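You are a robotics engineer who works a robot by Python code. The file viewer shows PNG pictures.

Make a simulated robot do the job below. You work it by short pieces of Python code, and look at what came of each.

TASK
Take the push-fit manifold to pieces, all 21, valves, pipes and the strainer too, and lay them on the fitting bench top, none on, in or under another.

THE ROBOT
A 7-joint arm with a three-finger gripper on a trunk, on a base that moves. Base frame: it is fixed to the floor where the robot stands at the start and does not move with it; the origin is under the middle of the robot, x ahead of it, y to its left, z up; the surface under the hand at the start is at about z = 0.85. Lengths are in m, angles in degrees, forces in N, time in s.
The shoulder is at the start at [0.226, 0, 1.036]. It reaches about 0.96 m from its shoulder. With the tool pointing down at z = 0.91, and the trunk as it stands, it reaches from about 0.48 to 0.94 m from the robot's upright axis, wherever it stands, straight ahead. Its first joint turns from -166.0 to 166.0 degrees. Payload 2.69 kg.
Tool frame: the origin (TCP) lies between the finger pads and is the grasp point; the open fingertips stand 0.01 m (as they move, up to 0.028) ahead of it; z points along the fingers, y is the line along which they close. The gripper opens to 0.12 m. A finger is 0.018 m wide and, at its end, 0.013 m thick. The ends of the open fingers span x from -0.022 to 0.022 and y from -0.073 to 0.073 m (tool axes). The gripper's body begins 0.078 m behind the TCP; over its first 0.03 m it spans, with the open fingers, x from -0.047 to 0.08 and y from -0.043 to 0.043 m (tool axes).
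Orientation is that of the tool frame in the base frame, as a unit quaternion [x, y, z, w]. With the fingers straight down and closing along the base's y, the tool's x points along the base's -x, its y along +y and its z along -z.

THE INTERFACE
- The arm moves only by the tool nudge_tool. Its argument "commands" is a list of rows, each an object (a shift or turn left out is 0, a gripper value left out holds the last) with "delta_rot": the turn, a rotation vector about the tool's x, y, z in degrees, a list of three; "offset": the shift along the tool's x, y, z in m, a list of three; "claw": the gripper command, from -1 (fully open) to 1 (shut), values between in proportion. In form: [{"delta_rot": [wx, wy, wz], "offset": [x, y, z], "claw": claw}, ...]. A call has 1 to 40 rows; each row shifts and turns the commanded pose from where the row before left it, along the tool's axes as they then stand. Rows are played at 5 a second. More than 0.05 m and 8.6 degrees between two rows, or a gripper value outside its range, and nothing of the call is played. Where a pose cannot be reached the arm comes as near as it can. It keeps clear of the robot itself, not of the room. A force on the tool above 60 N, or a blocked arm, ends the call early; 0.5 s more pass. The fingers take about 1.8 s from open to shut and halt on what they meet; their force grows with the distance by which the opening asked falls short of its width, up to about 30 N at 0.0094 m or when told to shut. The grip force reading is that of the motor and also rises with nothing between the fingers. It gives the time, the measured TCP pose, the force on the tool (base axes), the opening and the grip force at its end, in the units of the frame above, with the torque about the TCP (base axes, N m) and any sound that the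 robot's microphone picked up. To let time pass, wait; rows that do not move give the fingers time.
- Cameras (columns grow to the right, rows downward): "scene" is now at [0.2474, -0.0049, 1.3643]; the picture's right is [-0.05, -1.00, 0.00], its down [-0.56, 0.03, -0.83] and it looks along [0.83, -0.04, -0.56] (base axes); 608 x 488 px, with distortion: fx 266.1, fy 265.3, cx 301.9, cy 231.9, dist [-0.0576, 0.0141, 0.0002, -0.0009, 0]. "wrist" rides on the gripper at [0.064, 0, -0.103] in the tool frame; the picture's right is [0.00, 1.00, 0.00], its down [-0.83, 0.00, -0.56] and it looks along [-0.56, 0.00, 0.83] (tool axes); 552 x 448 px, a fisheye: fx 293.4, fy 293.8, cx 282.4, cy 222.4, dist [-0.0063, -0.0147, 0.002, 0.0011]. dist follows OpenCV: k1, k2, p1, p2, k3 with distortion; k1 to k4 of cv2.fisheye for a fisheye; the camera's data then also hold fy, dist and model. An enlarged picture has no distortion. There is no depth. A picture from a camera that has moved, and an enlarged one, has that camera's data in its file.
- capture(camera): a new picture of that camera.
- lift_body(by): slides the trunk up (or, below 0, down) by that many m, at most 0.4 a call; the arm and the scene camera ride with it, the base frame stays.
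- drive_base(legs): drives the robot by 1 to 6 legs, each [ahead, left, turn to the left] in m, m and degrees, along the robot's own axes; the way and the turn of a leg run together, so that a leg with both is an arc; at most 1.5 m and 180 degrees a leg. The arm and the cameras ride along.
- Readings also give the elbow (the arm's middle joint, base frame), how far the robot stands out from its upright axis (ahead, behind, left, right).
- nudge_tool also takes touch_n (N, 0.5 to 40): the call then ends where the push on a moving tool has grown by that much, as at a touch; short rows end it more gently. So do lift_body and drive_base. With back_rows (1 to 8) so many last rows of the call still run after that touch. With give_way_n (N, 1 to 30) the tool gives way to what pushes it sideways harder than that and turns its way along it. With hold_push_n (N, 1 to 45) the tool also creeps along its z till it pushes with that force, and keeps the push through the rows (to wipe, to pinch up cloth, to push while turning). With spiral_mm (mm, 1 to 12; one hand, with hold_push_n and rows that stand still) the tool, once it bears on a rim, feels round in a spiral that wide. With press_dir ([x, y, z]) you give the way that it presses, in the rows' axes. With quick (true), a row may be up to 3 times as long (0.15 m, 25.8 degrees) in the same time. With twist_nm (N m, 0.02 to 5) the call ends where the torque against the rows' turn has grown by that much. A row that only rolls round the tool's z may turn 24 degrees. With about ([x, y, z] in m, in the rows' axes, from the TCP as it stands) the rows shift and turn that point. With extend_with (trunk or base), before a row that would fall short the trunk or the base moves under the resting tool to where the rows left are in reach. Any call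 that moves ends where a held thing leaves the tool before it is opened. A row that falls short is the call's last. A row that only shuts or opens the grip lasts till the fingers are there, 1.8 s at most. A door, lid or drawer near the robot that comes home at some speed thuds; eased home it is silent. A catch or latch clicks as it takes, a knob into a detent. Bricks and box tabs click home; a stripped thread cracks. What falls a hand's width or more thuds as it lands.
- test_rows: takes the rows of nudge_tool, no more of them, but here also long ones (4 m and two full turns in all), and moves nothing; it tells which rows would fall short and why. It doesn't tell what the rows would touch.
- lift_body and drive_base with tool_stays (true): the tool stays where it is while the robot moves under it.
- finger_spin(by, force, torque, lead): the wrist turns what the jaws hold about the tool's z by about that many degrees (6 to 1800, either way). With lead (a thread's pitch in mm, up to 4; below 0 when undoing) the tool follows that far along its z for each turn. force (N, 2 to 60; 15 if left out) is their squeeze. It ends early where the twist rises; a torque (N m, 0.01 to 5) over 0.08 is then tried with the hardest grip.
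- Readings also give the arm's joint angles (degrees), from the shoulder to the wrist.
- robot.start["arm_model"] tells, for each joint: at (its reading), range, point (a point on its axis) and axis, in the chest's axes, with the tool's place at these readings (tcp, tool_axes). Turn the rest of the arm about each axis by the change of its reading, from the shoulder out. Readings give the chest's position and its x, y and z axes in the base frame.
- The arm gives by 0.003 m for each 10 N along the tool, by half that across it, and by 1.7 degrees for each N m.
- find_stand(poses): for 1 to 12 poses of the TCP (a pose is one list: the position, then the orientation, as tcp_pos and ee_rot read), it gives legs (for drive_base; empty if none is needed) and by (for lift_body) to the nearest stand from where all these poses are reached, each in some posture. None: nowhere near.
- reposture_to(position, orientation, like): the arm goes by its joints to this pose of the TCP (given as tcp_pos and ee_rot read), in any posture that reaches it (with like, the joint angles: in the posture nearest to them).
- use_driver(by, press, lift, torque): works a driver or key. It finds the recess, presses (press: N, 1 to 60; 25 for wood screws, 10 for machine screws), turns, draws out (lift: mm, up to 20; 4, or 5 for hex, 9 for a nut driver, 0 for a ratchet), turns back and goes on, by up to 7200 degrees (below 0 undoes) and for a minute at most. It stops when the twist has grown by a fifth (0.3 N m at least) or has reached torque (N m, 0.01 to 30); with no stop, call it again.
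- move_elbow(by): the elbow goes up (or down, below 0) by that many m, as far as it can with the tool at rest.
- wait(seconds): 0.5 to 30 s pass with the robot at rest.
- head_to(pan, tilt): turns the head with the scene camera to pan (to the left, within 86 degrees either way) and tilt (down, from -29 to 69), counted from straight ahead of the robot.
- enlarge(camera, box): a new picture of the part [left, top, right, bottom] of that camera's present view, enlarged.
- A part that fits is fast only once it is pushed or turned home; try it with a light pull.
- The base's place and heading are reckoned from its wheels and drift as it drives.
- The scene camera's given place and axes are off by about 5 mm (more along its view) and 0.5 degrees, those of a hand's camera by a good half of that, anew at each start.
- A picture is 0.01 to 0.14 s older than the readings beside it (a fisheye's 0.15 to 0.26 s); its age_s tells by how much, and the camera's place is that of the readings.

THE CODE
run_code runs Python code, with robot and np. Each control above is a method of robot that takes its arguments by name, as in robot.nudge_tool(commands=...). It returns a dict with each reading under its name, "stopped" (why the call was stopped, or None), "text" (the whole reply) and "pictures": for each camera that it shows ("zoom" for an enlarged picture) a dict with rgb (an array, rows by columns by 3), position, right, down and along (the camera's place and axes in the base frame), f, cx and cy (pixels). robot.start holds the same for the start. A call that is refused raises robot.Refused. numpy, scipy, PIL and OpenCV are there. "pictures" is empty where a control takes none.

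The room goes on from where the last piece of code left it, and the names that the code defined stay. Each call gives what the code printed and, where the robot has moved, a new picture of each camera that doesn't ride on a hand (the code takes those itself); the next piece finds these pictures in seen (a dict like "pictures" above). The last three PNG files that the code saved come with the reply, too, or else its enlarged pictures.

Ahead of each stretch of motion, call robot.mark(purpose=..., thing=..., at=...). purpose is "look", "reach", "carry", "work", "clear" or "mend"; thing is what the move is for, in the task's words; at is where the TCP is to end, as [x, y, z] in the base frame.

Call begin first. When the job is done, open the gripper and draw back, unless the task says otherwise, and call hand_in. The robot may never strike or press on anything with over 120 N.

Request:
begin()

```text
The code runs in /workdir/runs/start0.
time_s: 0.0
tcp_pos: [0.562, 0.443, 0.9999]
ee_rot: [-0.001, 1.0, 0.0, -0.001]
contact_force: [-0.5, -0.3, -0.5]
torque: [0.0, 0.01, -0.04]
finger_gap: 0.1199
grip_force: 0.2
joint angles: [-94.0, 99.6, 70.8, 82.0, -97.3, -110.1, 9.1]
elbow: [0.2359, 0.3557, 1.1073]
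trunk travel left (down, up): [-0.613, 0.0]
robot x, y, heading: [0.0, -0.0012, 0.0]
stands out: [0.608, 0.306, 0.524, 0.306]
chest position: [0.1267, 0.0012, 1.0364]
chest axes: [[1.0, 0.0, 0.0], [0.0, 1.0, 0.0], [0.0, 0.0, 1.0]]
head pan, tilt: [-3.1, 34.1]
at 0 s; pictures: scene
```

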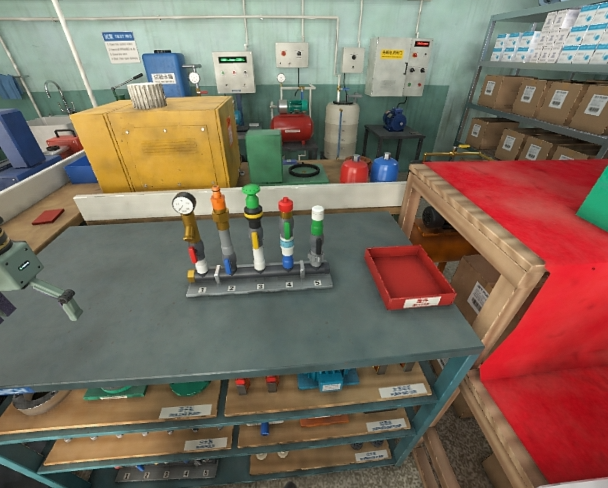

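```python
print(robot.start.keys())
print(robot.start['text'] if 'text' in robot.start else '')
print(robot.start['arm_model'])
p=robot.start['pictures']['scene']; print({k:v for k,v in p.items() if k!='rgb'})
r=robot.enlarge(camera='scene',box=[160,170,345,310]); print(r['text'])
r=robot.enlarge(camera='scene',box=[165,175,265,295]); 
r=robot.enlarge(camera='scene',box=[240,175,340,295]); 
```

```text
dict_keys(['stopped', 'text', 'time_s', 'tcp_pos', 'ee_rot', 'contact_force', 'torque', 'finger_gap', 'grip_force', 'joint angles', 'elbow', 'trunk travel left (down, up)', 'robot x, y, heading', 'stands out', 'chest position', 'chest axes', 'head pan, tilt', 'pictures', 'arm_model'])
time_s: 0.0
tcp_pos: [0.562, 0.443, 0.9999]
ee_rot: [-0.001, 1.0, 0.0, -0.001]
contact_force: [-0.5, -0.3, -0.5]
torque: [0.0, 0.01, -0.04]
finger_gap: 0.1199
grip_force: 0.2
joint angles: [-94.0, 99.6, 70.8, 82.0, -97.3, -110.1, 9.1]
elbow: [0.2359, 0.3557, 1.1073]
trunk travel left (down, up): [-0.613, 0.0]
robot x, y, heading: [0.0, -0.0012, 0.0]
stands out: [0.608, 0.306, 0.524, 0.306]
chest position: [0.1267, 0.0012, 1.0364]
chest axes: [[1.0, 0.0, 0.0], [0.0, 1.0, 0.0], [0.0, 0.0, 1.0]]
head pan, tilt: [-3.1, 34.1]
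{'at': [-94.05, 99.59, 70.85, 81.98, -97.34, -110.09, 9.13], 'range': [[-164.0, 164.0], [-66.0, 124.0], [-147.0, 147.0], [2.0, 147.0], [-164.0, 164.0], [-115.0, 115.0], [-172.0, 172.0]], 'point': [[0.1, 0.0, 0.1], [0.1, 0.0, 0.0], [0.0925, 0.1062, 0.018], [0.1083, 0.3545, 0.0714], [0.2081, 0.406, 0.1152], [0.435, 0.4426, 0.1993], [0.435, 0.4425, 0.1293]], 'axis': [[0.0, 0.0, -1.0], [0.9975, 0.0706, 0.0], [-0.0696, 0.9836, 0.1666], [0.3162, 0.1801, -0.9314], [0.9272, 0.1493, 0.3436], [0.1589, -0.9873, 0.0002], [0.0001, -0.0002, -1.0]], 'slides': [False, False, False, False, False, False, False], 'tcp': [0.435, 0.4425, -0.0361], 'tool_axes': [[-1.0, -0.0003, -0.0001], [-0.0003, 1.0, -0.0002], [0.0001, -0.0002, -1.0]]}
{'position': array([ 0.2474, -0.0049,  1.3643]), 'right': array([-0.0536, -0.9986,  0.    ]), 'down': array([-0.5601,  0.03  , -0.8279]), 'along': array([ 0.8267, -0.0443, -0.5609]), 'f': 266.1, 'cx': 301.9, 'cy': 231.9, 'fy': 265.3, 'dist': array([-0.0576,  0.0141,  0.0002, -0.0009,  0.    ]), 'model': 'radial', 'age_s': 0.116}
3.23 times; it has an f, cx and cy of its own
at 0 s; pictures: 002_zoom.png, 003_zoom.png, 004_zoom.png
```

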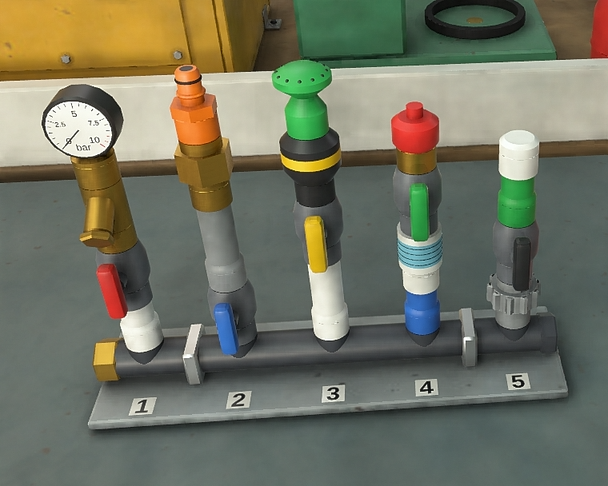

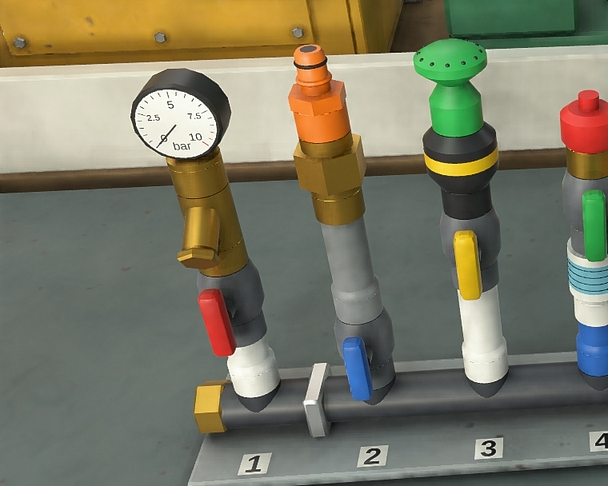

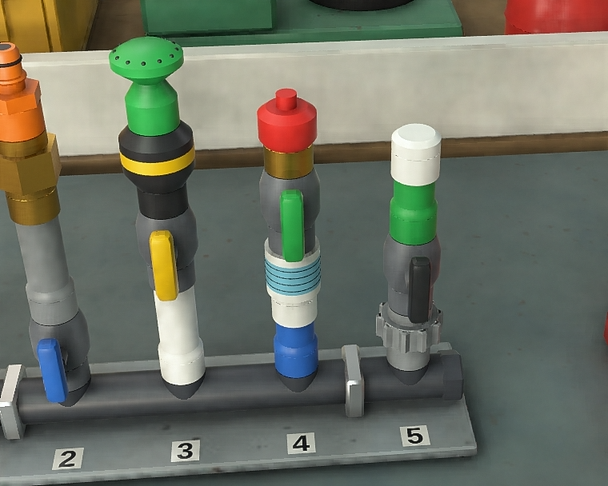

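```python
from PIL import Image
import cv2
def zoom(box,name,cam='scene',up=1):
    r=robot.enlarge(camera=cam,box=box); p=r['pictures']['zoom']
    im=Image.fromarray(p['rgb'])
    if up!=1: im=im.resize((int(im.width*up),int(im.height*up)),Image.LANCZOS)
    im.save(name); return p
z1=zoom([165,178,265,258],'a.png',up=2)
z2=zoom([235,178,335,258],'b.png',up=2)
z3=zoom([235,220,335,300],'c.png',up=2)
print({k:v for k,v in z1.items() if k!='rgb'})
```

```text
{'position': array([ 0.2474, -0.0049,  1.3643]), 'right': array([-0.0536, -0.9986,  0.    ]), 'down': array([-0.5601,  0.03  , -0.8279]), 'along': array([ 0.8267, -0.0443, -0.5609]), 'f': 1584.2, 'cx': 827.7, 'cy': 327.7, 'age_s': 0.116}
at 0 s; pictures: a.png, b.png, c.png
```

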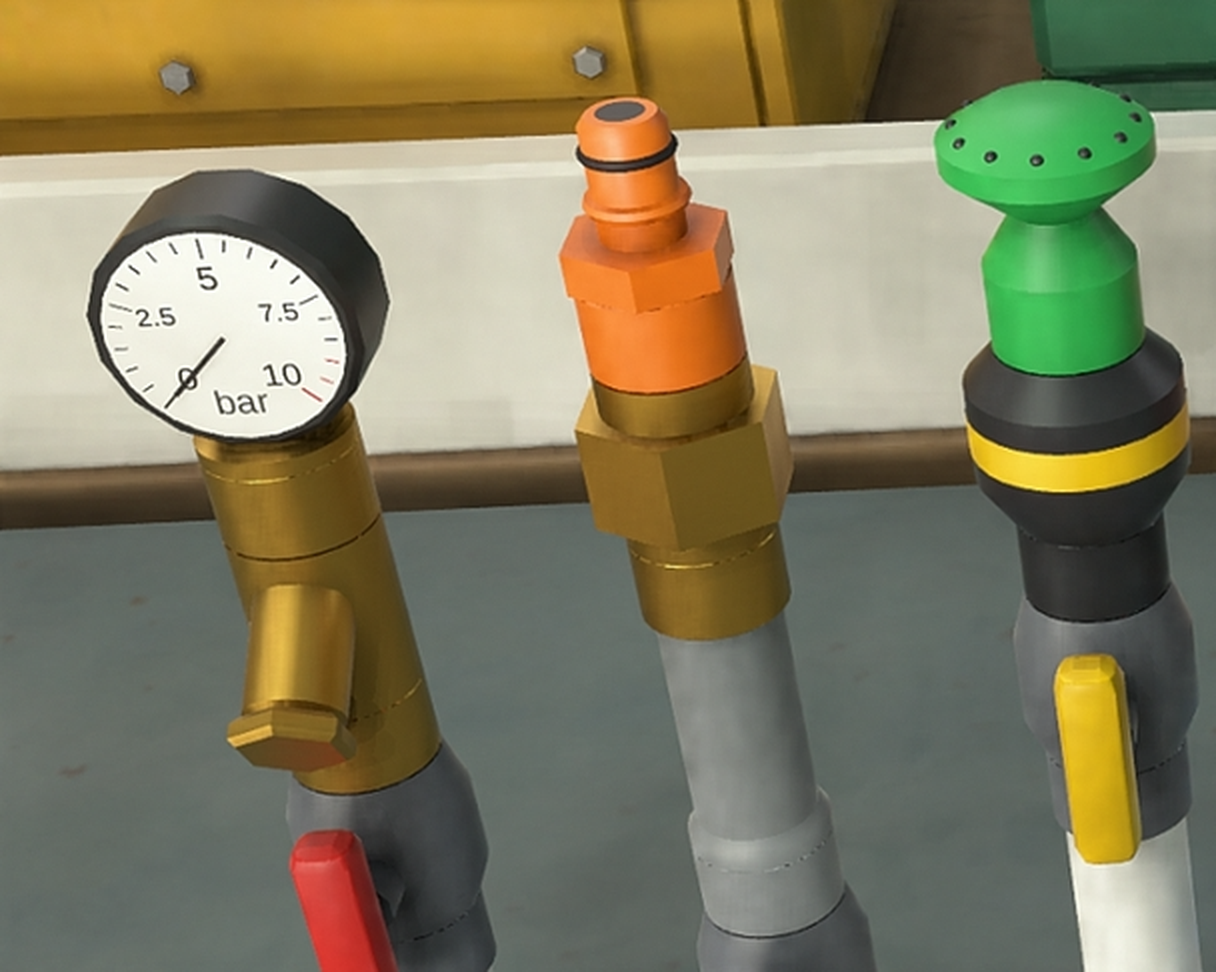

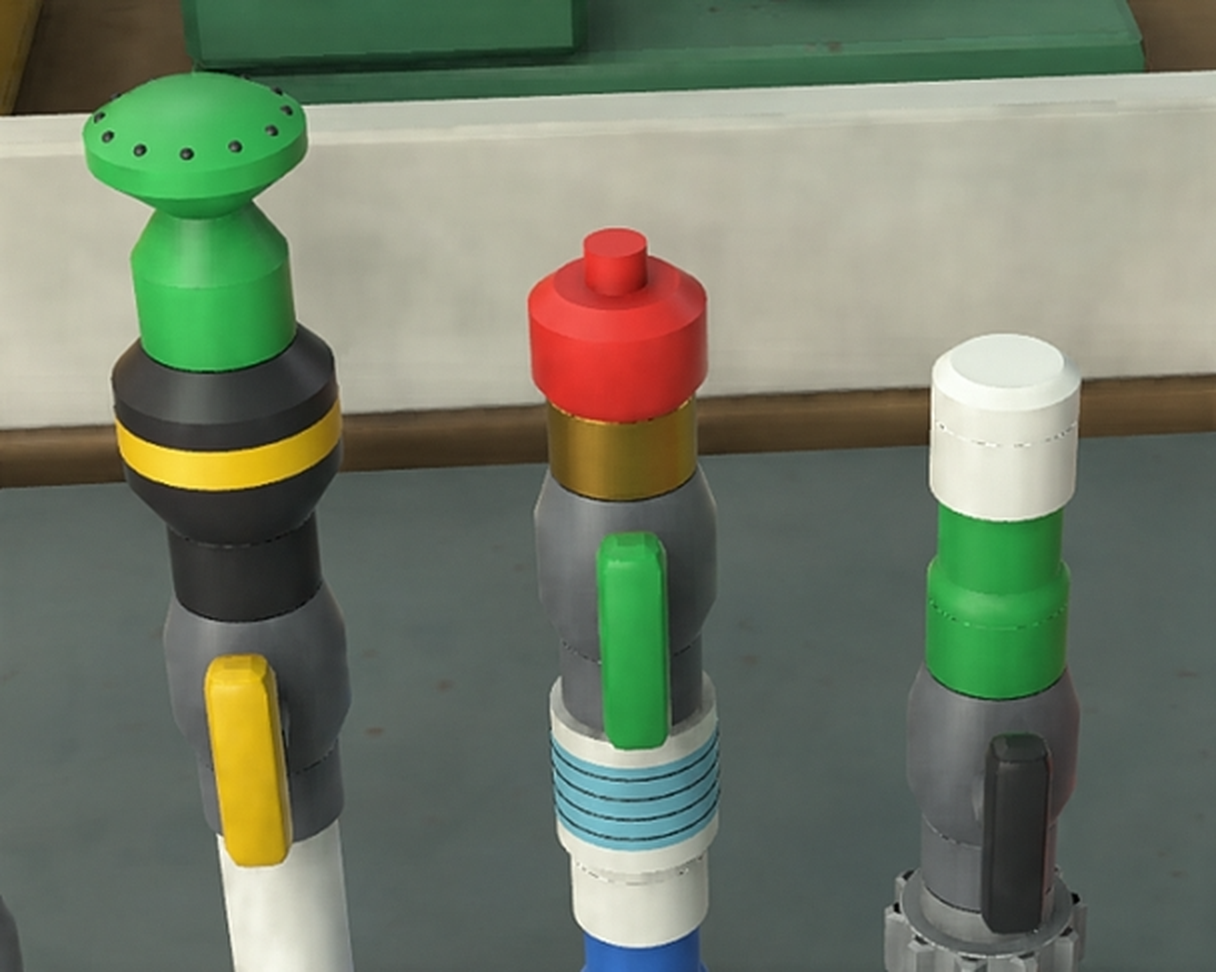

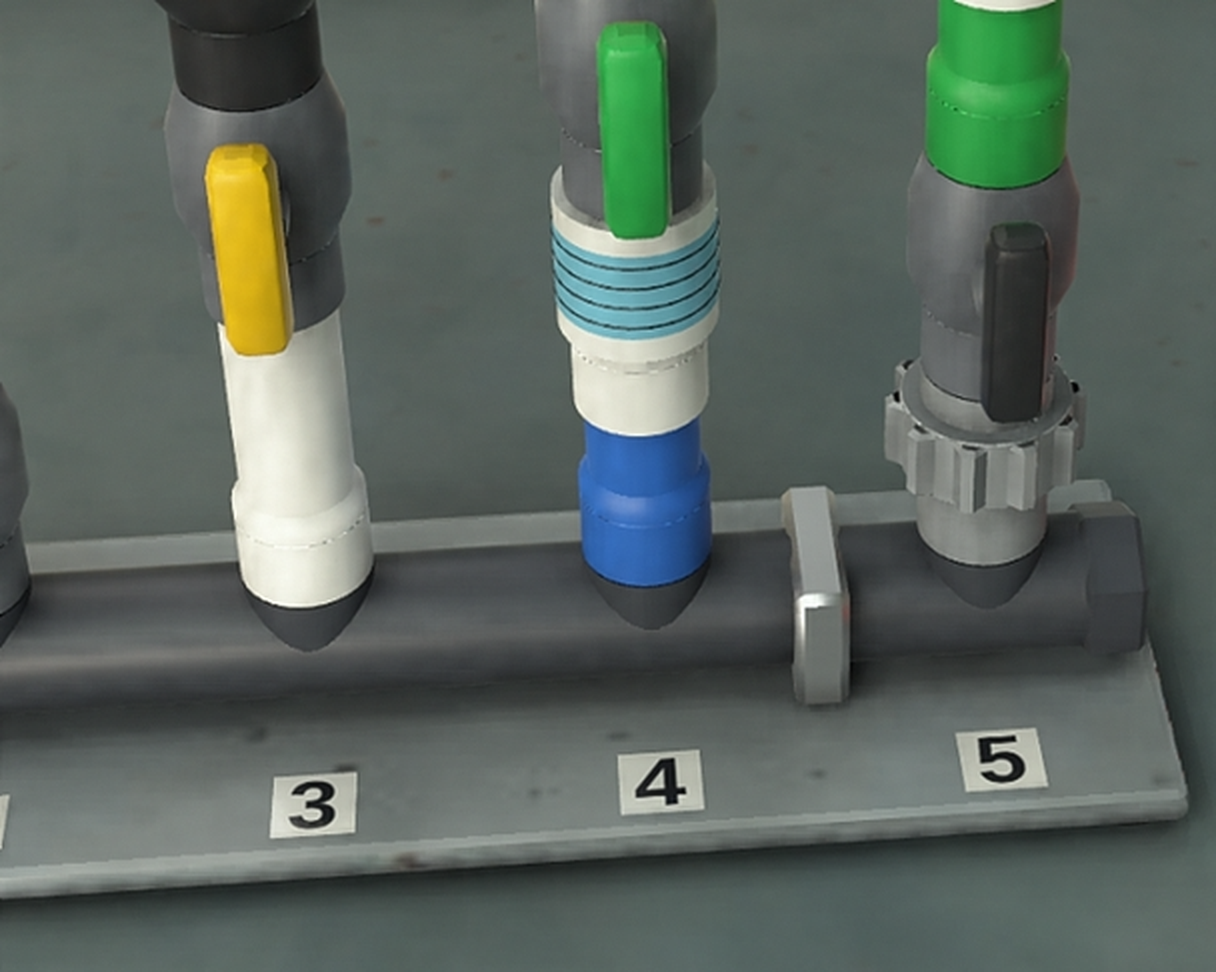

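```python
z4=zoom([170,222,270,302],'a.png',up=2)
z5=zoom([0,170,310,420],'b.png',up=2)
z6=zoom([290,170,600,420],'c.png',up=2)
```

```text
at 0 s; pictures: a.png, b.png, c.png
```

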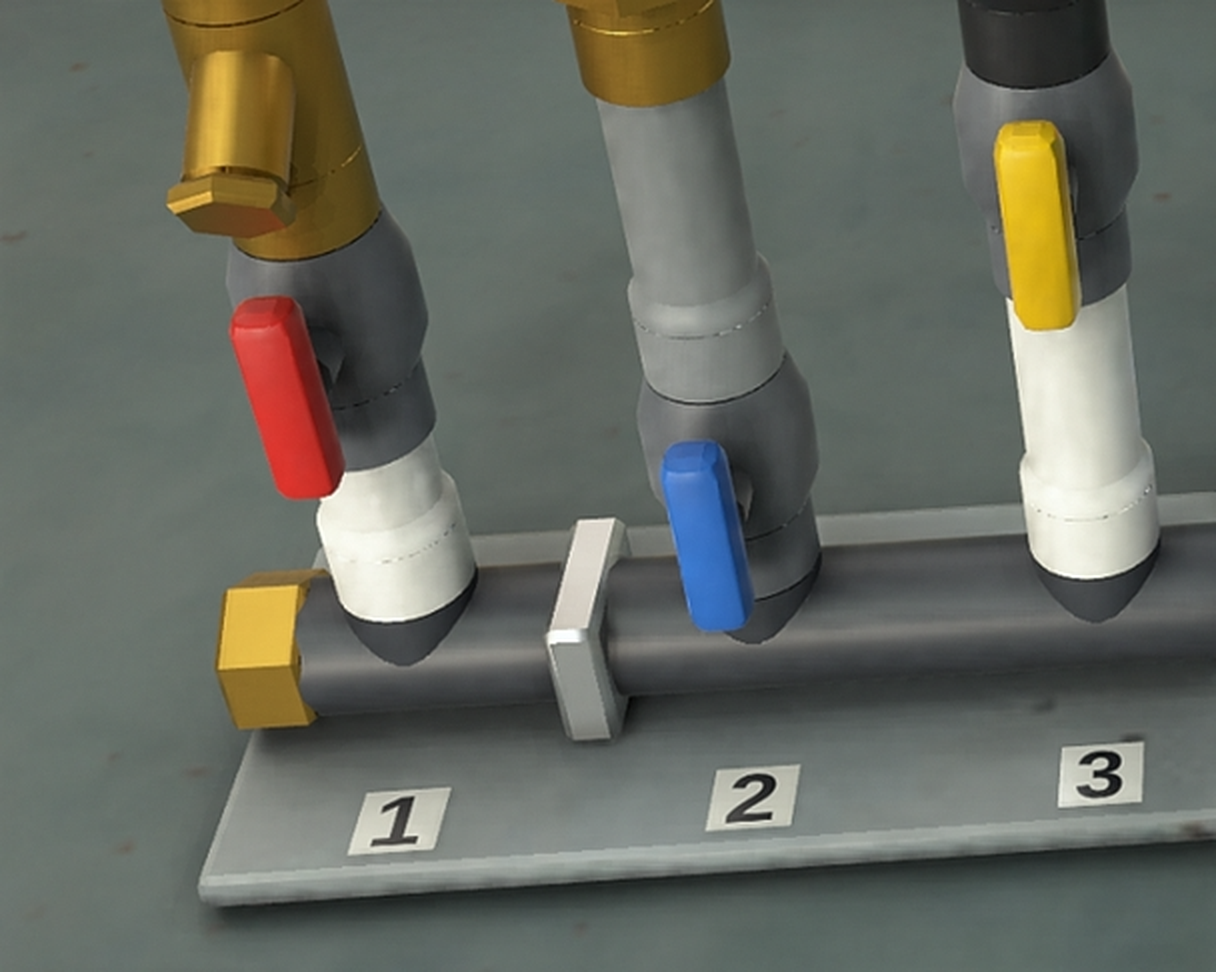

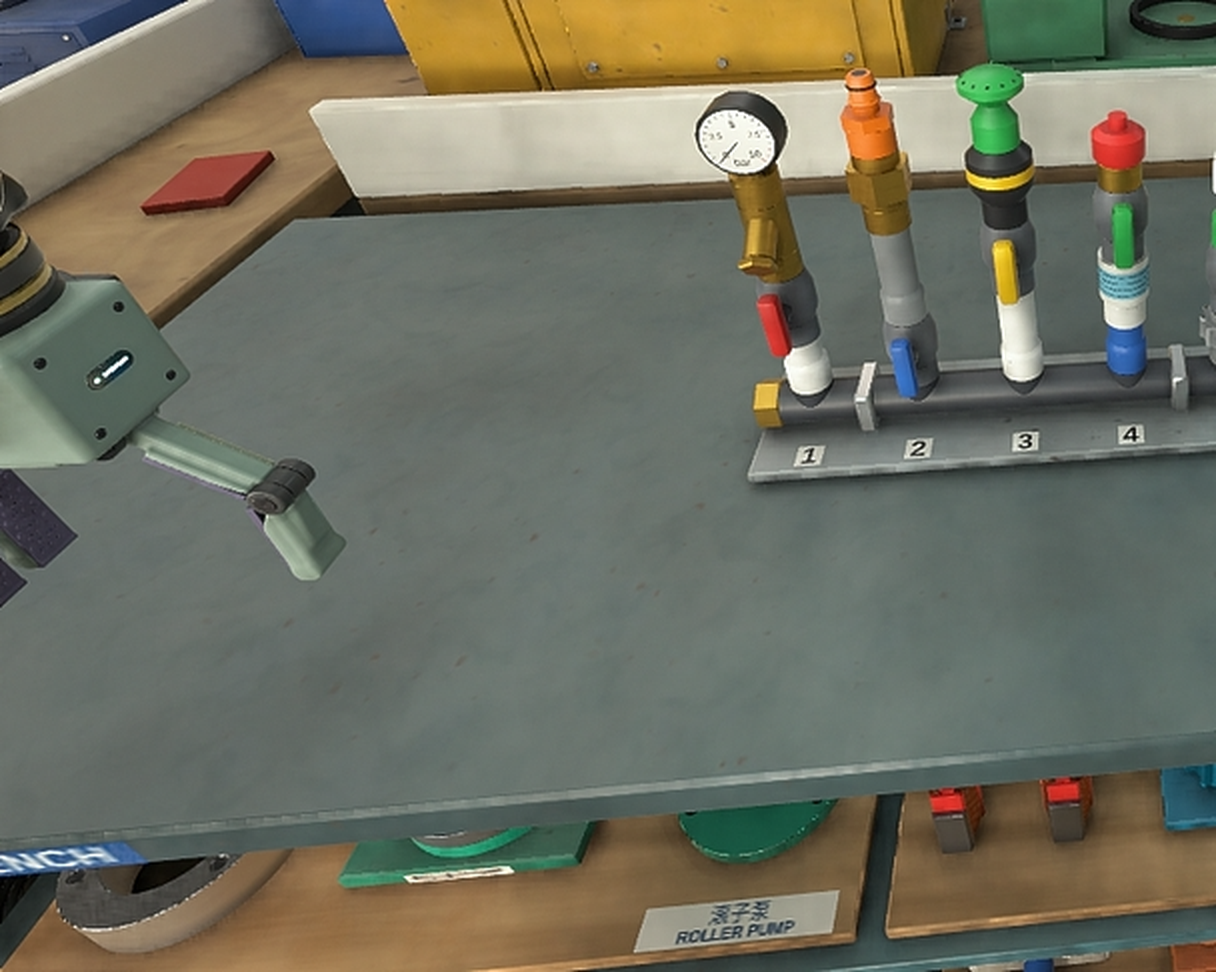

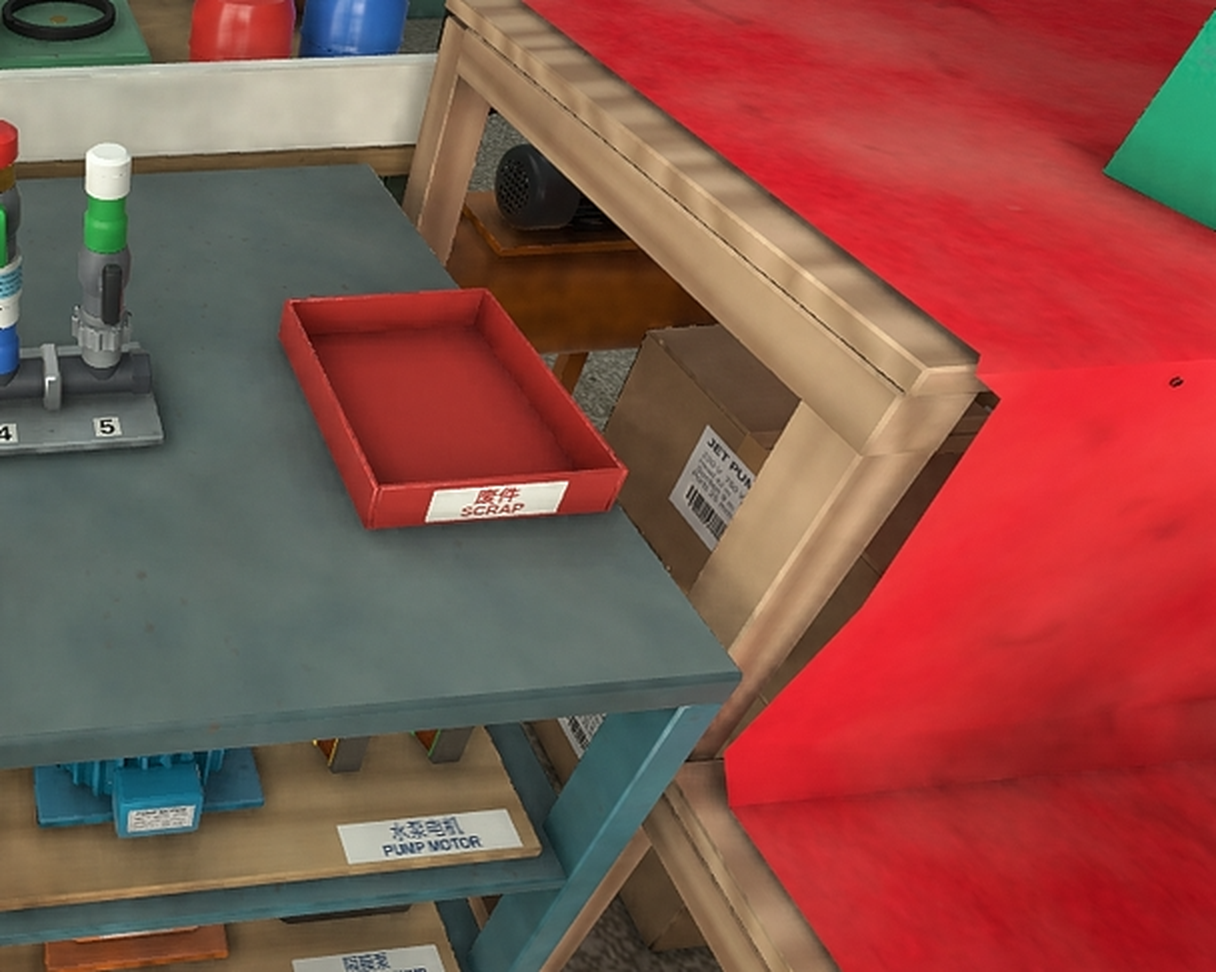

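```python
from scipy.spatial.transform import Rotation as Rot, Slerp
def ray(p,u,v):
    if 'dist' in p and p.get('dist') is not None and np.any(np.array(p['dist'])!=0):
        K=np.array([[p['f'],0,p['cx']],[0,p.get('fy',p['f']),p['cy']],[0,0,1]])
        pt=np.array([[[u,v]]],float)
        if p.get('model')=='fisheye': x,y=cv2.fisheye.undistortPoints(pt,K,np.array(p['dist'],float)[:4])[0,0]
        else: x,y=cv2.undistortPoints(pt,K,np.array(p['dist'],float))[0,0]
    else: x,y=(u-p['cx'])/p['f'],(v-p['cy'])/p.get('fy',p['f'])
    d=p['right']*x+p['down']*y+p['along']; return np.array(p['position']),d/np.linalg.norm(d)
def onz(p,u,v,z):
    o,d=ray(p,u,v); return o+d*(z-o[2])/d[2]
def proj(p,P):
    P=np.atleast_2d(np.array(P,float))-p['position']
    c=np.stack([P@p['right'],P@p['down'],P@p['along']],1)
    if 'dist' in p and p.get('dist') is not None and np.any(np.array(p['dist'])!=0):
        K=np.array([[p['f'],0,p['cx']],[0,p.get('fy',p['f']),p['cy']],[0,0,1]])
        if p.get('model')=='fisheye':
            return cv2.fisheye.projectPoints(c[:,None,:],np.zeros(3),np.zeros(3),K,np.array(p['dist'],float)[:4])[0][:,0]
        return cv2.projectPoints(c,np.zeros(3),np.zeros(3),K,np.array(p['dist'],float))[0][:,0]
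    return np.stack([p['cx']+p['f']*c[:,0]/c[:,2],p['cy']+p.get('fy',p['f'])*c[:,1]/c[:,2]],1)
np.set_printoptions(precision=4,suppress=True,linewidth=160)
S0=robot.start['pictures']['scene']
for n,(u,v) in dict(bFR=(483,346),bBR=(386,212),bBL=(68,227),bFL=(0,388),bF=(240,371),trFL=(386,310),trFR=(452,303)).items(): print(n,onz(S0,u,v,.85))
print('plate FL',onz(z4,205/2,903/2,.85),'FR',onz(z3,1186/2,815/2,.85), 'BR',onz(z3,1108/2,482/2,.856))
for n,(p,u,v) in dict(l1=(z4,399,821),l2=(z4,753,798),l3=(z4,1101,775),l3b=(z3,314,805),l4=(z3,661,782),l5=(z3,1002,760)).items(): print(n,onz(p,u/2,v/2,.856))
r=robot.capture(camera='wrist'); W0=r['pictures']['wrist']; Image.fromarray(W0['rgb']).resize((1104,896)).save('a.png'); print({k:v for k,v in W0.items() if k!='rgb'})
```

```text
bFR [ 0.5459 -0.4118  0.85  ]
bBR [ 1.1266 -0.3809  0.85  ]
bBL [1.084  0.8119 0.85  ]
bFL [0.5064 0.5553 0.85  ]
bF [0.5247 0.1017 0.85  ]
trFL [ 0.657  -0.2308  0.85  ]
trFR [ 0.6668 -0.4048  0.85  ]
plate FL [0.726  0.2648 0.85  ] FR [ 0.74  -0.113  0.85 ] BR [ 0.8455 -0.1093  0.856 ]
l1 [0.7417 0.2271 0.856 ]
l2 [0.7444 0.1519 0.856 ]
l3 [0.7472 0.0769 0.856 ]
l3b [0.7473 0.0767 0.856 ]
l4 [0.7501 0.0014 0.856 ]
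l5 [ 0.7528 -0.0737  0.856 ]
{'position': array([0.496 , 0.4411, 1.1047]), 'right': array([-0.0046,  1.    , -0.0002]), 'down': array([0.8322, 0.0039, 0.5545]), 'along': array([ 0.5545,  0.0024, -0.8322]), 'f': 293.4, 'cx': 282.4, 'cy': 222.4, 'fy': 293.8, 'dist': array([-0.0063, -0.0147,  0.002 ,  0.0011]), 'model': 'fisheye', 'age_s': 0.229}
at 0 s; pictures: a.png
```

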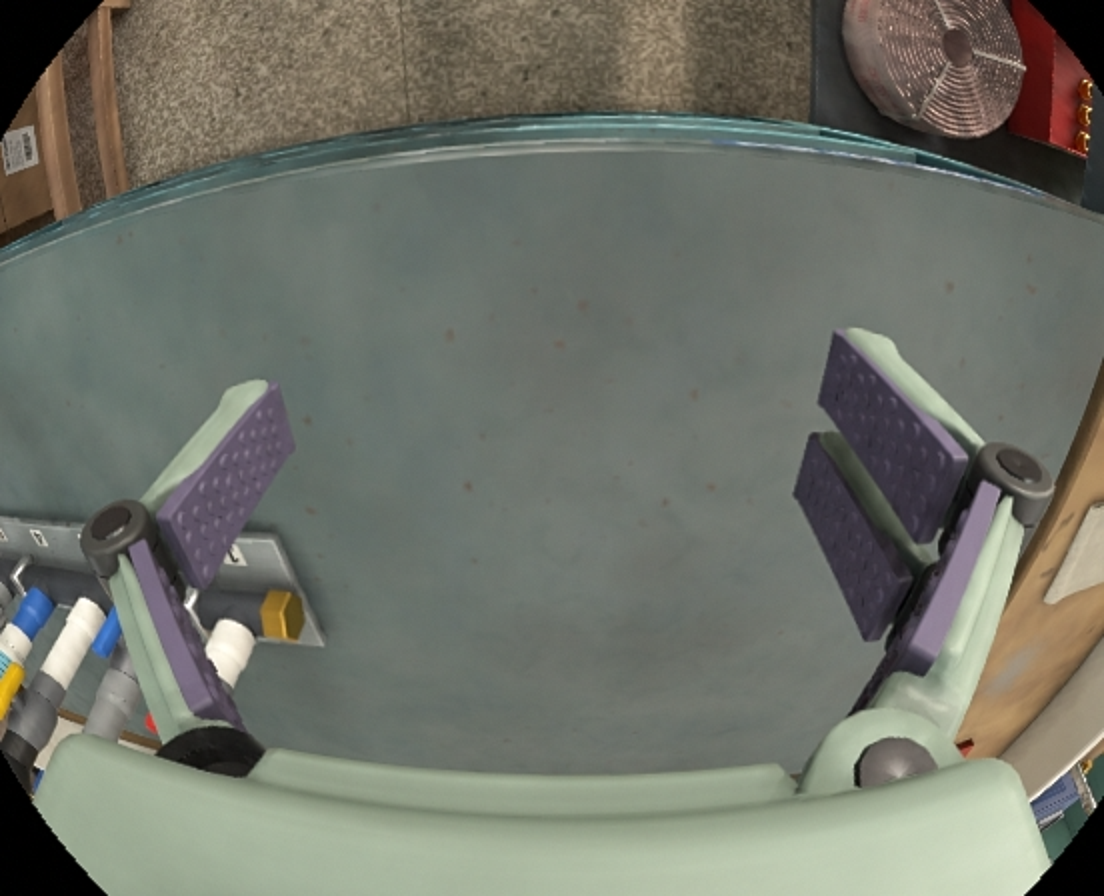

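```python
def at_xy(p,u,v,xy):
    o,d=ray(p,u,v); t=np.dot(np.array(xy)-o[:2],d[:2])/np.dot(d[:2],d[:2]); return o+d*t
# plate thickness & clamps
a=onz(z3,1186/2,815/2,.85); print('plate top corner',at_xy(z3,1186/2,795/2,a[:2]))
for p,(b,tf,tb) in ((z3,((820,703),(820,600),(808,489))),(z4,((590,740),(567,636),(600,520)))):
    B=onz(p,b[0]/2,b[1]/2,.857); TF=at_xy(p,tf[0]/2,tf[1]/2,B[:2]); TB=onz(p,tb[0]/2,tb[1]/2,TF[2]); print(B,TF,TB,(TF+TB)/2)
# wrist view of plate corners
print('wrist FL',onz(W0,277/2,534/2,.857),'BL',onz(W0,326/2,645/2,.857))
print('scene FL top',onz(z4,200/2,882/2,.857),'BL',onz(z4,322/2,543/2,.857))
for z in (1.0,1.05,1.1,1.15,1.2):
    print(z,[robot.find_stand(poses=[[0.80,y,z,0,1,0,0]])['text'].replace('\n',' | ') for y in (0.23,0.08,-0.07)])
```

```text
plate top corner [ 0.74   -0.1126  0.8561]
[ 0.7717 -0.0346  0.857 ] [ 0.7717 -0.0346  0.8879] [ 0.8092 -0.0339  0.8879] [ 0.7904 -0.0342  0.8879]
[0.7629 0.1906 0.857 ] [0.7631 0.1901 0.8881] [0.8009 0.1907 0.8881] [0.782  0.1904 0.8881]
wrist FL [0.7292 0.2611 0.857 ] BL [0.8427 0.2629 0.857 ]
scene FL top [0.7254 0.264  0.857 ] BL [0.8322 0.268  0.857 ]
1.0 ['legs: [[0.075, 0.075, 0.0]] | by: 0.0', 'legs: [[0.075, 0.0, 0.0]] | by: 0.0', 'legs: [[0.075, 0.0, 0.0]] | by: 0.0']
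1.05 ['legs: [[0.075, 0.075, 0.0]] | by: 0.0', 'legs: [[0.075, 0.0, 0.0]] | by: 0.0', 'legs: [[0.075, 0.0, 0.0]] | by: 0.0']
1.1 ['legs: [[0.15, 0.0, 0.0]] | by: 0.0', 'legs: [[0.075, 0.075, 0.0]] | by: 0.0', 'legs: [[0.075, 0.0, 0.0]] | by: 0.0']
1.15 ['legs: [[0.15, 0.075, 0.0]] | by: 0.0', 'legs: [[0.15, 0.0, 0.0]] | by: 0.0', 'legs: [[0.15, 0.0, 0.0]] | by: 0.0']
1.2 ['legs: None | by: None', 'legs: None | by: None', 'legs: None | by: None']
at 0 s; pictures: scene
```

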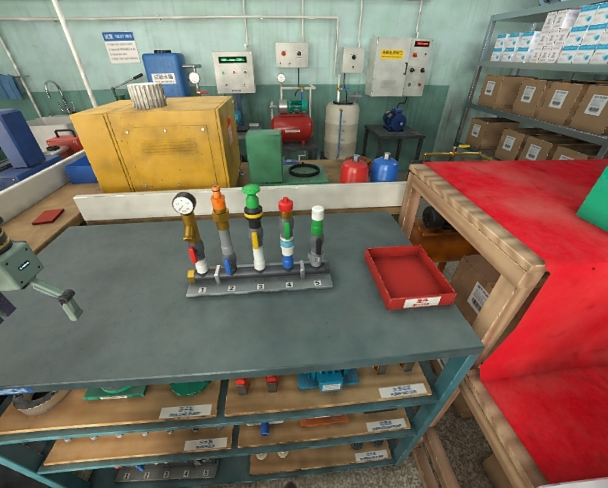

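```python
ax_dir=np.array([-0.0372,0.9993]); nrm=np.array([0.9993,0.0372])
C3=np.array([0.7862,0.0783])
AX={i:C3+ax_dir*0.075*(3-i) for i in range(1,6)}
print(AX)
def edge(p,L,R,i,s=2):
    # left and right silhouette points of a ring -> centre and width in the header's plane
    out=[]
    for u,v in (L,R):
        o,d=ray(p,u/s,v/s); t=np.dot(AX[i]-o[:2],nrm)/np.dot(d[:2],nrm); out.append(o+d*t)
    m=(out[0]+out[1])/2; vd=m[:2]-p['position'][:2]; vd/=np.linalg.norm(vd)
    w=np.linalg.norm(out[0][:2]-out[1][:2])*abs(np.dot(vd,nrm))
    return m,w
def front(p,u,v,i,r,s=2):
    o,d=ray(p,u/s,v/s); vd=AX[i]-o[:2]; vd/=np.linalg.norm(vd)
    return at_xy(p,u/s,v/s,AX[i]-vd*r)[2]
for n,a in {'1 white sock':(z4,(326,570),(474,555),1),'3 white sock':(z3,(236,560),(372,550),3),'4 blue sock':(z3,(581,540),(711,535),4),'5 union sock':(z3,(917,520),(1046,520),5),
 '5 cap':(z2,(931,440),(1078,440),5),'4 red':(z2,(530,330),(707,330),4),'3 rose':(z2,(84,140),(306,120),3),'3 sock':(z2,(136,300),(293,290),3),'3 reg':(z2,(115,410),(341,395),3),'2 orange':(z1,(582,320),(740,300),2),'2 tip':(z1,(577,135),(671,122),2),
 '1 gauge sock':(z1,(210,490),(370,470),1),'gauge':(z1,(95,300),(380,300),1),'3 pipe':(z3,(228,420),(348,410),3),'4 valve':(z2,(535,540),(717,540),4),'4 filter':(z3,(553,260),(720,255),4),'5 nut':(z3,(886,430),(1084,425),5),'2 hex':(z1,(585,470),(790,450),2)}.items(): print(n,*edge(*a))
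r0=.015
J={1:[front(z4,412,622,1,r0),front(z4,372,469,1,r0),front(z4,305,258,1,r0),front(z1,300,557,1,r0)],
   2:[front(z4,765,598,2,r0),front(z4,712,402,2,r0),front(z1,715,638,2,r0),front(z1,665,393,2,r0)],
   3:[front(z3,305,607,3,r0),front(z3,275,334,3,r0),front(z2,243,620,3,r0),front(z2,215,371,3,r0)],
   4:[front(z3,646,585,4,r0),front(z3,641,435,4,r0),front(z3,635,228,4,r0),front(z2,623,500,4,r0)],
   5:[front(z3,982,565,5,r0),front(z3,985,402,5,r0),front(z2,995,698,5,r0),front(z2,1001,521,5,r0)]}
for i in J: print(i,np.array(J[i]),np.diff(J[i]))
print('tops',at_xy(z1,620/2,111/2,AX[2]),at_xy(z2,195/2,100/2,AX[3]),at_xy(z2,616/2,242/2,AX[4]),at_xy(z2,1008/2,360/2,AX[5]))
print('gauge centre',at_xy(z1,222/2,338/2,AX[1]-nrm*.01),'top front',at_xy(z1,195/2,218/2,AX[1]-nrm*.01),'top back',at_xy(z1,230/2,170/2,AX[1]+nrm*.01))
```

```text
{1: array([0.7806, 0.2282]), 2: array([0.7834, 0.1532]), 3: array([0.7862, 0.0783]), 4: array([0.789 , 0.0034]), 5: array([ 0.7918, -0.0716])}
1 white sock [0.7806 0.2285 0.8954] 0.02976294647990581
3 white sock [0.7862 0.0785 0.8935] 0.029581196297741842
4 blue sock [0.789  0.0032 0.8926] 0.028870382720984245
5 union sock [ 0.7918 -0.072   0.8919] 0.02884976151496229
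5 cap [ 0.7918 -0.0719  1.0449] 0.028881240504709995
4 red [0.789  0.0031 1.073 ] 0.033597782904962674
3 rose [0.7862 0.0781 1.1175] 0.03968575463056238
3 sock [0.7862 0.078  1.0841] 0.02888572311016027
3 reg [0.7862 0.0778 1.0611] 0.04249321382381079
2 orange [0.7834 0.1526 1.0854] 0.02856328881161354
2 tip [0.7834 0.1528 1.1223] 0.016435713245073078
1 gauge sock [0.7806 0.2278 1.0525] 0.028286254141164785
gauge [0.7806 0.228  1.0911] 0.046920614242269676
3 pipe [0.7862 0.0784 0.933 ] 0.025311318018069937
4 valve [0.789  0.0032 1.0259] 0.03604038867755198
4 filter [0.789  0.0029 0.9696] 0.034828016612812415
5 nut [ 0.7918 -0.072   0.9185] 0.043316718886442375
2 hex [0.7834 0.1532 1.0529] 0.03797168396511474
1 [0.8908 0.9337 0.9889 1.044 ] [0.0429 0.0552 0.0552]
2 [0.8914 0.947  1.0214 1.0759] [0.0556 0.0744 0.0545]
3 [0.8918 0.9662 1.0213 1.0762] [0.0744 0.0551 0.0549]
4 [0.8921 0.9342 0.9879 1.0443] [0.0422 0.0537 0.0564]
5 [0.8919 0.9377 0.9934 1.0354] [0.0458 0.0557 0.042 ]
tops [0.7835 0.1529 1.1257] [0.7863 0.0775 1.1233] [0.789  0.003  1.0916] [ 0.7917 -0.0719  1.0628]
gauge centre [0.7704 0.2283 1.0887] top front [0.7709 0.2272 1.1126] top back [0.7911 0.2275 1.1123]
at 0 s; pictures: none, as the robot has not moved
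```

```python
AM=robot.start['arm_model']
q_at=np.array(AM['at']); JR=np.array(AM['range']); JP=np.array(AM['point']); JA=np.array(AM['axis']); JA/=np.linalg.norm(JA,axis=1)[:,None]
T_tcp=np.array(AM['tcp']); T_R=np.array(AM['tool_axes']).T
def fk(q,chest):
    R=np.eye(3); t=np.zeros(3); pts=[]; axs=[]
    for i in range(7):
        pts.append(R@JP[i]+t+chest); axs.append(R@JA[i])
        Ri=Rot.from_rotvec(JA[i]*np.radians(q[i]-q_at[i])).as_matrix()
        t=t+R@(JP[i]-Ri@JP[i]); R=R@Ri
    return R@T_tcp+t+chest,R@T_R,np.array(pts),np.array(axs)
def ik(P,Rt,q0,chest,it=80):
    q=np.array(q0,float)
    for k in range(it):
        p,R,pts,axs=fk(q,chest)
        e=np.r_[P-p,0.3*Rot.from_matrix(Rt@R.T).as_rotvec()]
        if np.linalg.norm(e)<2e-4: break
        Jm=np.vstack([np.cross(axs,p-pts).T,0.3*axs.T])
        free=np.ones(7)
        for _ in range(3):
            Jf=Jm*free; dq=np.degrees(Jf.T@np.linalg.solve(Jf@Jf.T+1e-4*np.eye(6),e))
            bad=((q<=JR[:,0]+1e-6)&(dq<0))|((q>=JR[:,1]-1e-6)&(dq>0))
            if not bad.any(): break
            free[bad]=0
        dq*=min(1,10/max(1e-9,abs(dq).max())); q=np.clip(q+dq,JR[:,0],JR[:,1])
    return q,np.linalg.norm(e)
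RD=np.diag([-1.,1,-1])
ch0=np.array(robot.start['chest position'])
print(fk(q_at,ch0)[2])
for dx in (0.10,0.13,0.16):
    ch=ch0+[dx,0.04,0]; print('dx',dx)
    for P in ([.781,.228,1.14],[.783,.153,1.16],[.786,.078,1.16],[.792,-.07,1.12],[.6,.08,.89],[.6,.08,.98],[.68,.08,.89],[.6,-.15,.89],[.6,.3,.89],[.7,.5,.89],[.9,.08,.89]):
        q,e=ik(np.array(P),RD,q_at,ch); print(P,np.round(q),round(e,4))
# pad corners in tool frame
Rt=Rot.from_quat(robot.start['ee_rot']).as_matrix(); Pt=np.array(robot.start['tcp_pos'])
def pad(p,u,v,y,Pt,Rt):
    o,d=ray(p,u,v); o=Rt.T@(o-Pt); d=Rt.T@d; return o+d*(y-o[1])/d[1]
for u,v,y in ((276,383,-.06),(295,447,-.06),(163,523,-.06),(201,589,-.06),(836,331,.06),(819,401,.06),(966,460,.06),(928,542,.06),(810,435,.06),(794,494,.06),(873,640,.06)): print(pad(W0,u/2,v/2,y,Pt,Rt))
```

```text
[[0.2267 0.0012 1.1364]
 [0.2267 0.0012 1.0364]
 [0.2192 0.1074 1.0544]
 [0.235  0.3557 1.1078]
 [0.3348 0.4072 1.1516]
 [0.5617 0.4438 1.2357]
 [0.5617 0.4437 1.1657]]
dx 0.1
[0.781, 0.228, 1.14] [ -68.  117.   67.   80. -115. -115.  -23.] 0.0001
[0.783, 0.153, 1.16] [ -62.  120.   66.   82. -119. -115.  -32.] 0.0001
[0.786, 0.078, 1.16] [ -56.  122.   67.   84. -122. -113.  -41.] 0.0001
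[0.792, -0.07, 1.12] [ -39.  123.   75.   86. -124. -105.  -56.] 0.0
[0.6, 0.08, 0.89] [ -82.   98.   74.  144. -108.  -93.  -64.] 0.0
[0.6, 0.08, 0.98] [ -84.  108.   61.  137. -123.  -95.  -60.] 0.0
[0.68, 0.08, 0.89] [ -72.   97.   78.  130. -103.  -94.  -59.] 0.0002
[0.6, -0.15, 0.89] [ -36.  114.   83.  134. -112.  -78.  -97.] 0.0
[0.6, 0.3, 0.89] [-106.   89.   75.  127.  -99. -103.  -22.] 0.0
[0.7, 0.5, 0.89] [ -90.   92.   79.   80.  -90. -101.   11.] 0.0
[0.9, 0.08, 0.89] [-46.  96.  84.  84. -95. -97. -39.] 0.0
dx 0.13
[0.781, 0.228, 1.14] [ -73.  116.   64.   86. -117. -115.  -25.] 0.0001
[0.783, 0.153, 1.16] [ -67.  119.   63.   88. -122. -115.  -35.] 0.0001
[0.786, 0.078, 1.16] [ -61.  123.   64.   90. -125. -112.  -44.] 0.0001
[0.792, -0.07, 1.12] [ -42.  124.   71.   92. -126. -104.  -60.] 0.0
[0.6, 0.08, 0.89] [ -85.   99.   72.  147. -111.  -92.  -64.] 0.0082
[0.6, 0.08, 0.98] [ -88.  108.   57.  141. -127.  -95.  -60.] 0.0
[0.68, 0.08, 0.89] [ -76.   97.   76.  136. -105.  -94.  -61.] 0.0
[0.6, -0.15, 0.89] [ -36.  117.   82.  138. -114.  -75. -101.] 0.0
[0.6, 0.3, 0.89] [-111.   88.   74.  130.  -99. -104.  -21.] 0.0
[0.7, 0.5, 0.89] [ -95.   91.   78.   85.  -90. -102.   10.] 0.0
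[0.9, 0.08, 0.89] [-50.  96.  83.  92. -96. -97. -42.] 0.0
dx 0.16
[0.781, 0.228, 1.14] [ -78.  116.   61.   92. -119. -115.  -27.] 0.0001
[0.783, 0.153, 1.16] [ -72.  120.   60.   93. -124. -114.  -37.] 0.0001
[0.786, 0.078, 1.16] [ -65.  123.   61.   95. -128. -111.  -46.] 0.0001
[0.792, -0.07, 1.12] [ -46.  124.   68.   98. -128. -104.  -64.] 0.0
[0.6, 0.08, 0.89] [ -87.  101.   71.  147. -115.  -91.  -62.] 0.0306
[0.6, 0.08, 0.98] [ -93.  108.   53.  145. -130.  -94.  -60.] 0.0
[0.68, 0.08, 0.89] [ -79.   98.   75.  141. -107.  -93.  -63.] 0.0
[0.6, -0.15, 0.89] [ -36.  121.   81.  142. -117.  -71. -104.] 0.0
[0.6, 0.3, 0.89] [-116.   87.   73.  134. -100. -104.  -19.] 0.0
[0.7, 0.5, 0.89] [-100.   90.   77.   89.  -90. -103.   10.] 0.0
[0.9, 0.08, 0.89] [-54.  96.  82.  99. -97. -97. -45.] 0.0
[ 0.0163 -0.06   -0.008 ]
[ 0.0002 -0.06   -0.0072]
[ 0.0175 -0.06   -0.0526]
[ 0.0028 -0.06   -0.0517]
[0.0202 0.06   0.0109]
[0.0014 0.06   0.0115]
[ 0.0227  0.06   -0.0436]
[ 0.0054  0.06   -0.0432]
[-0.0086  0.06    0.0118]
[-0.0274  0.06    0.0117]
[-0.0222  0.06   -0.0423]
at 0 s; pictures: none, as the robot has not moved
```

```python
wa=zoom([60,180,170,305],'a.png',cam='wrist',up=2)
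wb=zoom([385,155,505,335],'b.png',cam='wrist',up=2)
print({k:v for k,v in wa.items() if k!='rgb'},wa['rgb'].shape); print({k:v for k,v in wb.items() if k!='rgb'},wb['rgb'].shape)
print(Rt.T@(W0['position']-Pt))
def rows_between(P0,R0,P1,R1):
    return dict(offset=list(map(float,R0.T@(np.array(P1)-P0))),delta_rot=list(map(float,np.degrees(Rot.from_matrix(R0.T@R1).as_rotvec()))))
for dx,dy in ((0.10,0.04),(0.12,0.06)):
    pts=[[.70,.40,1.15],[.781,.228,1.17],[.783,.153,1.18],[.786,.078,1.18],[.792,-.07,1.13],[.68,-.15,.9],[.61,-.15,.9],[.61,.05,.9],[.61,.3,.9],[.75,.5,.9]]
    rows=[];P=Pt.copy()
    for a in pts:
        a=np.array(a)-[dx,dy,0]; rows.append(rows_between(P,RD,a,RD)); P=a
    print(dx,dy,robot.test_rows(commands=rows)['text'])
```

```text
{'position': array([0.496 , 0.4411, 1.1047]), 'right': array([-0.0046,  1.    , -0.0002]), 'down': array([0.8322, 0.0039, 0.5545]), 'along': array([ 0.5545,  0.0024, -0.8322]), 'f': 929.6, 'cx': 927.5, 'cy': 189.3, 'age_s': 0.229} (552, 552, 3)
{'position': array([0.496 , 0.4411, 1.1047]), 'right': array([-0.0046,  1.    , -0.0002]), 'down': array([0.8322, 0.0039, 0.5545]), 'along': array([ 0.5545,  0.0024, -0.8322]), 'f': 671.4, 'cx': -195.0, 'cy': 200.0, 'age_s': 0.229} (552, 552, 3)
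[ 0.0662 -0.0018 -0.1047]
0.1 0.04 would fall short: row 1, 2, 3, 4, 5 (row 1: the arm would meet the robot's body; short by 0.041 m and 0.0 degrees; another posture of the arm reaches the last pose; with extend_with the robot looks for a place from which the rows are in reach)
0.12 0.06 would fall short: row 1, 2, 3, 4, 5 (row 1: the arm would meet the robot's body; short by 0.041 m and 0.0 degrees; another posture of the arm reaches the last pose; with extend_with the robot looks for a place from which the rows are in reach)
at 0 s; pictures: scene, a.png, b.png
```

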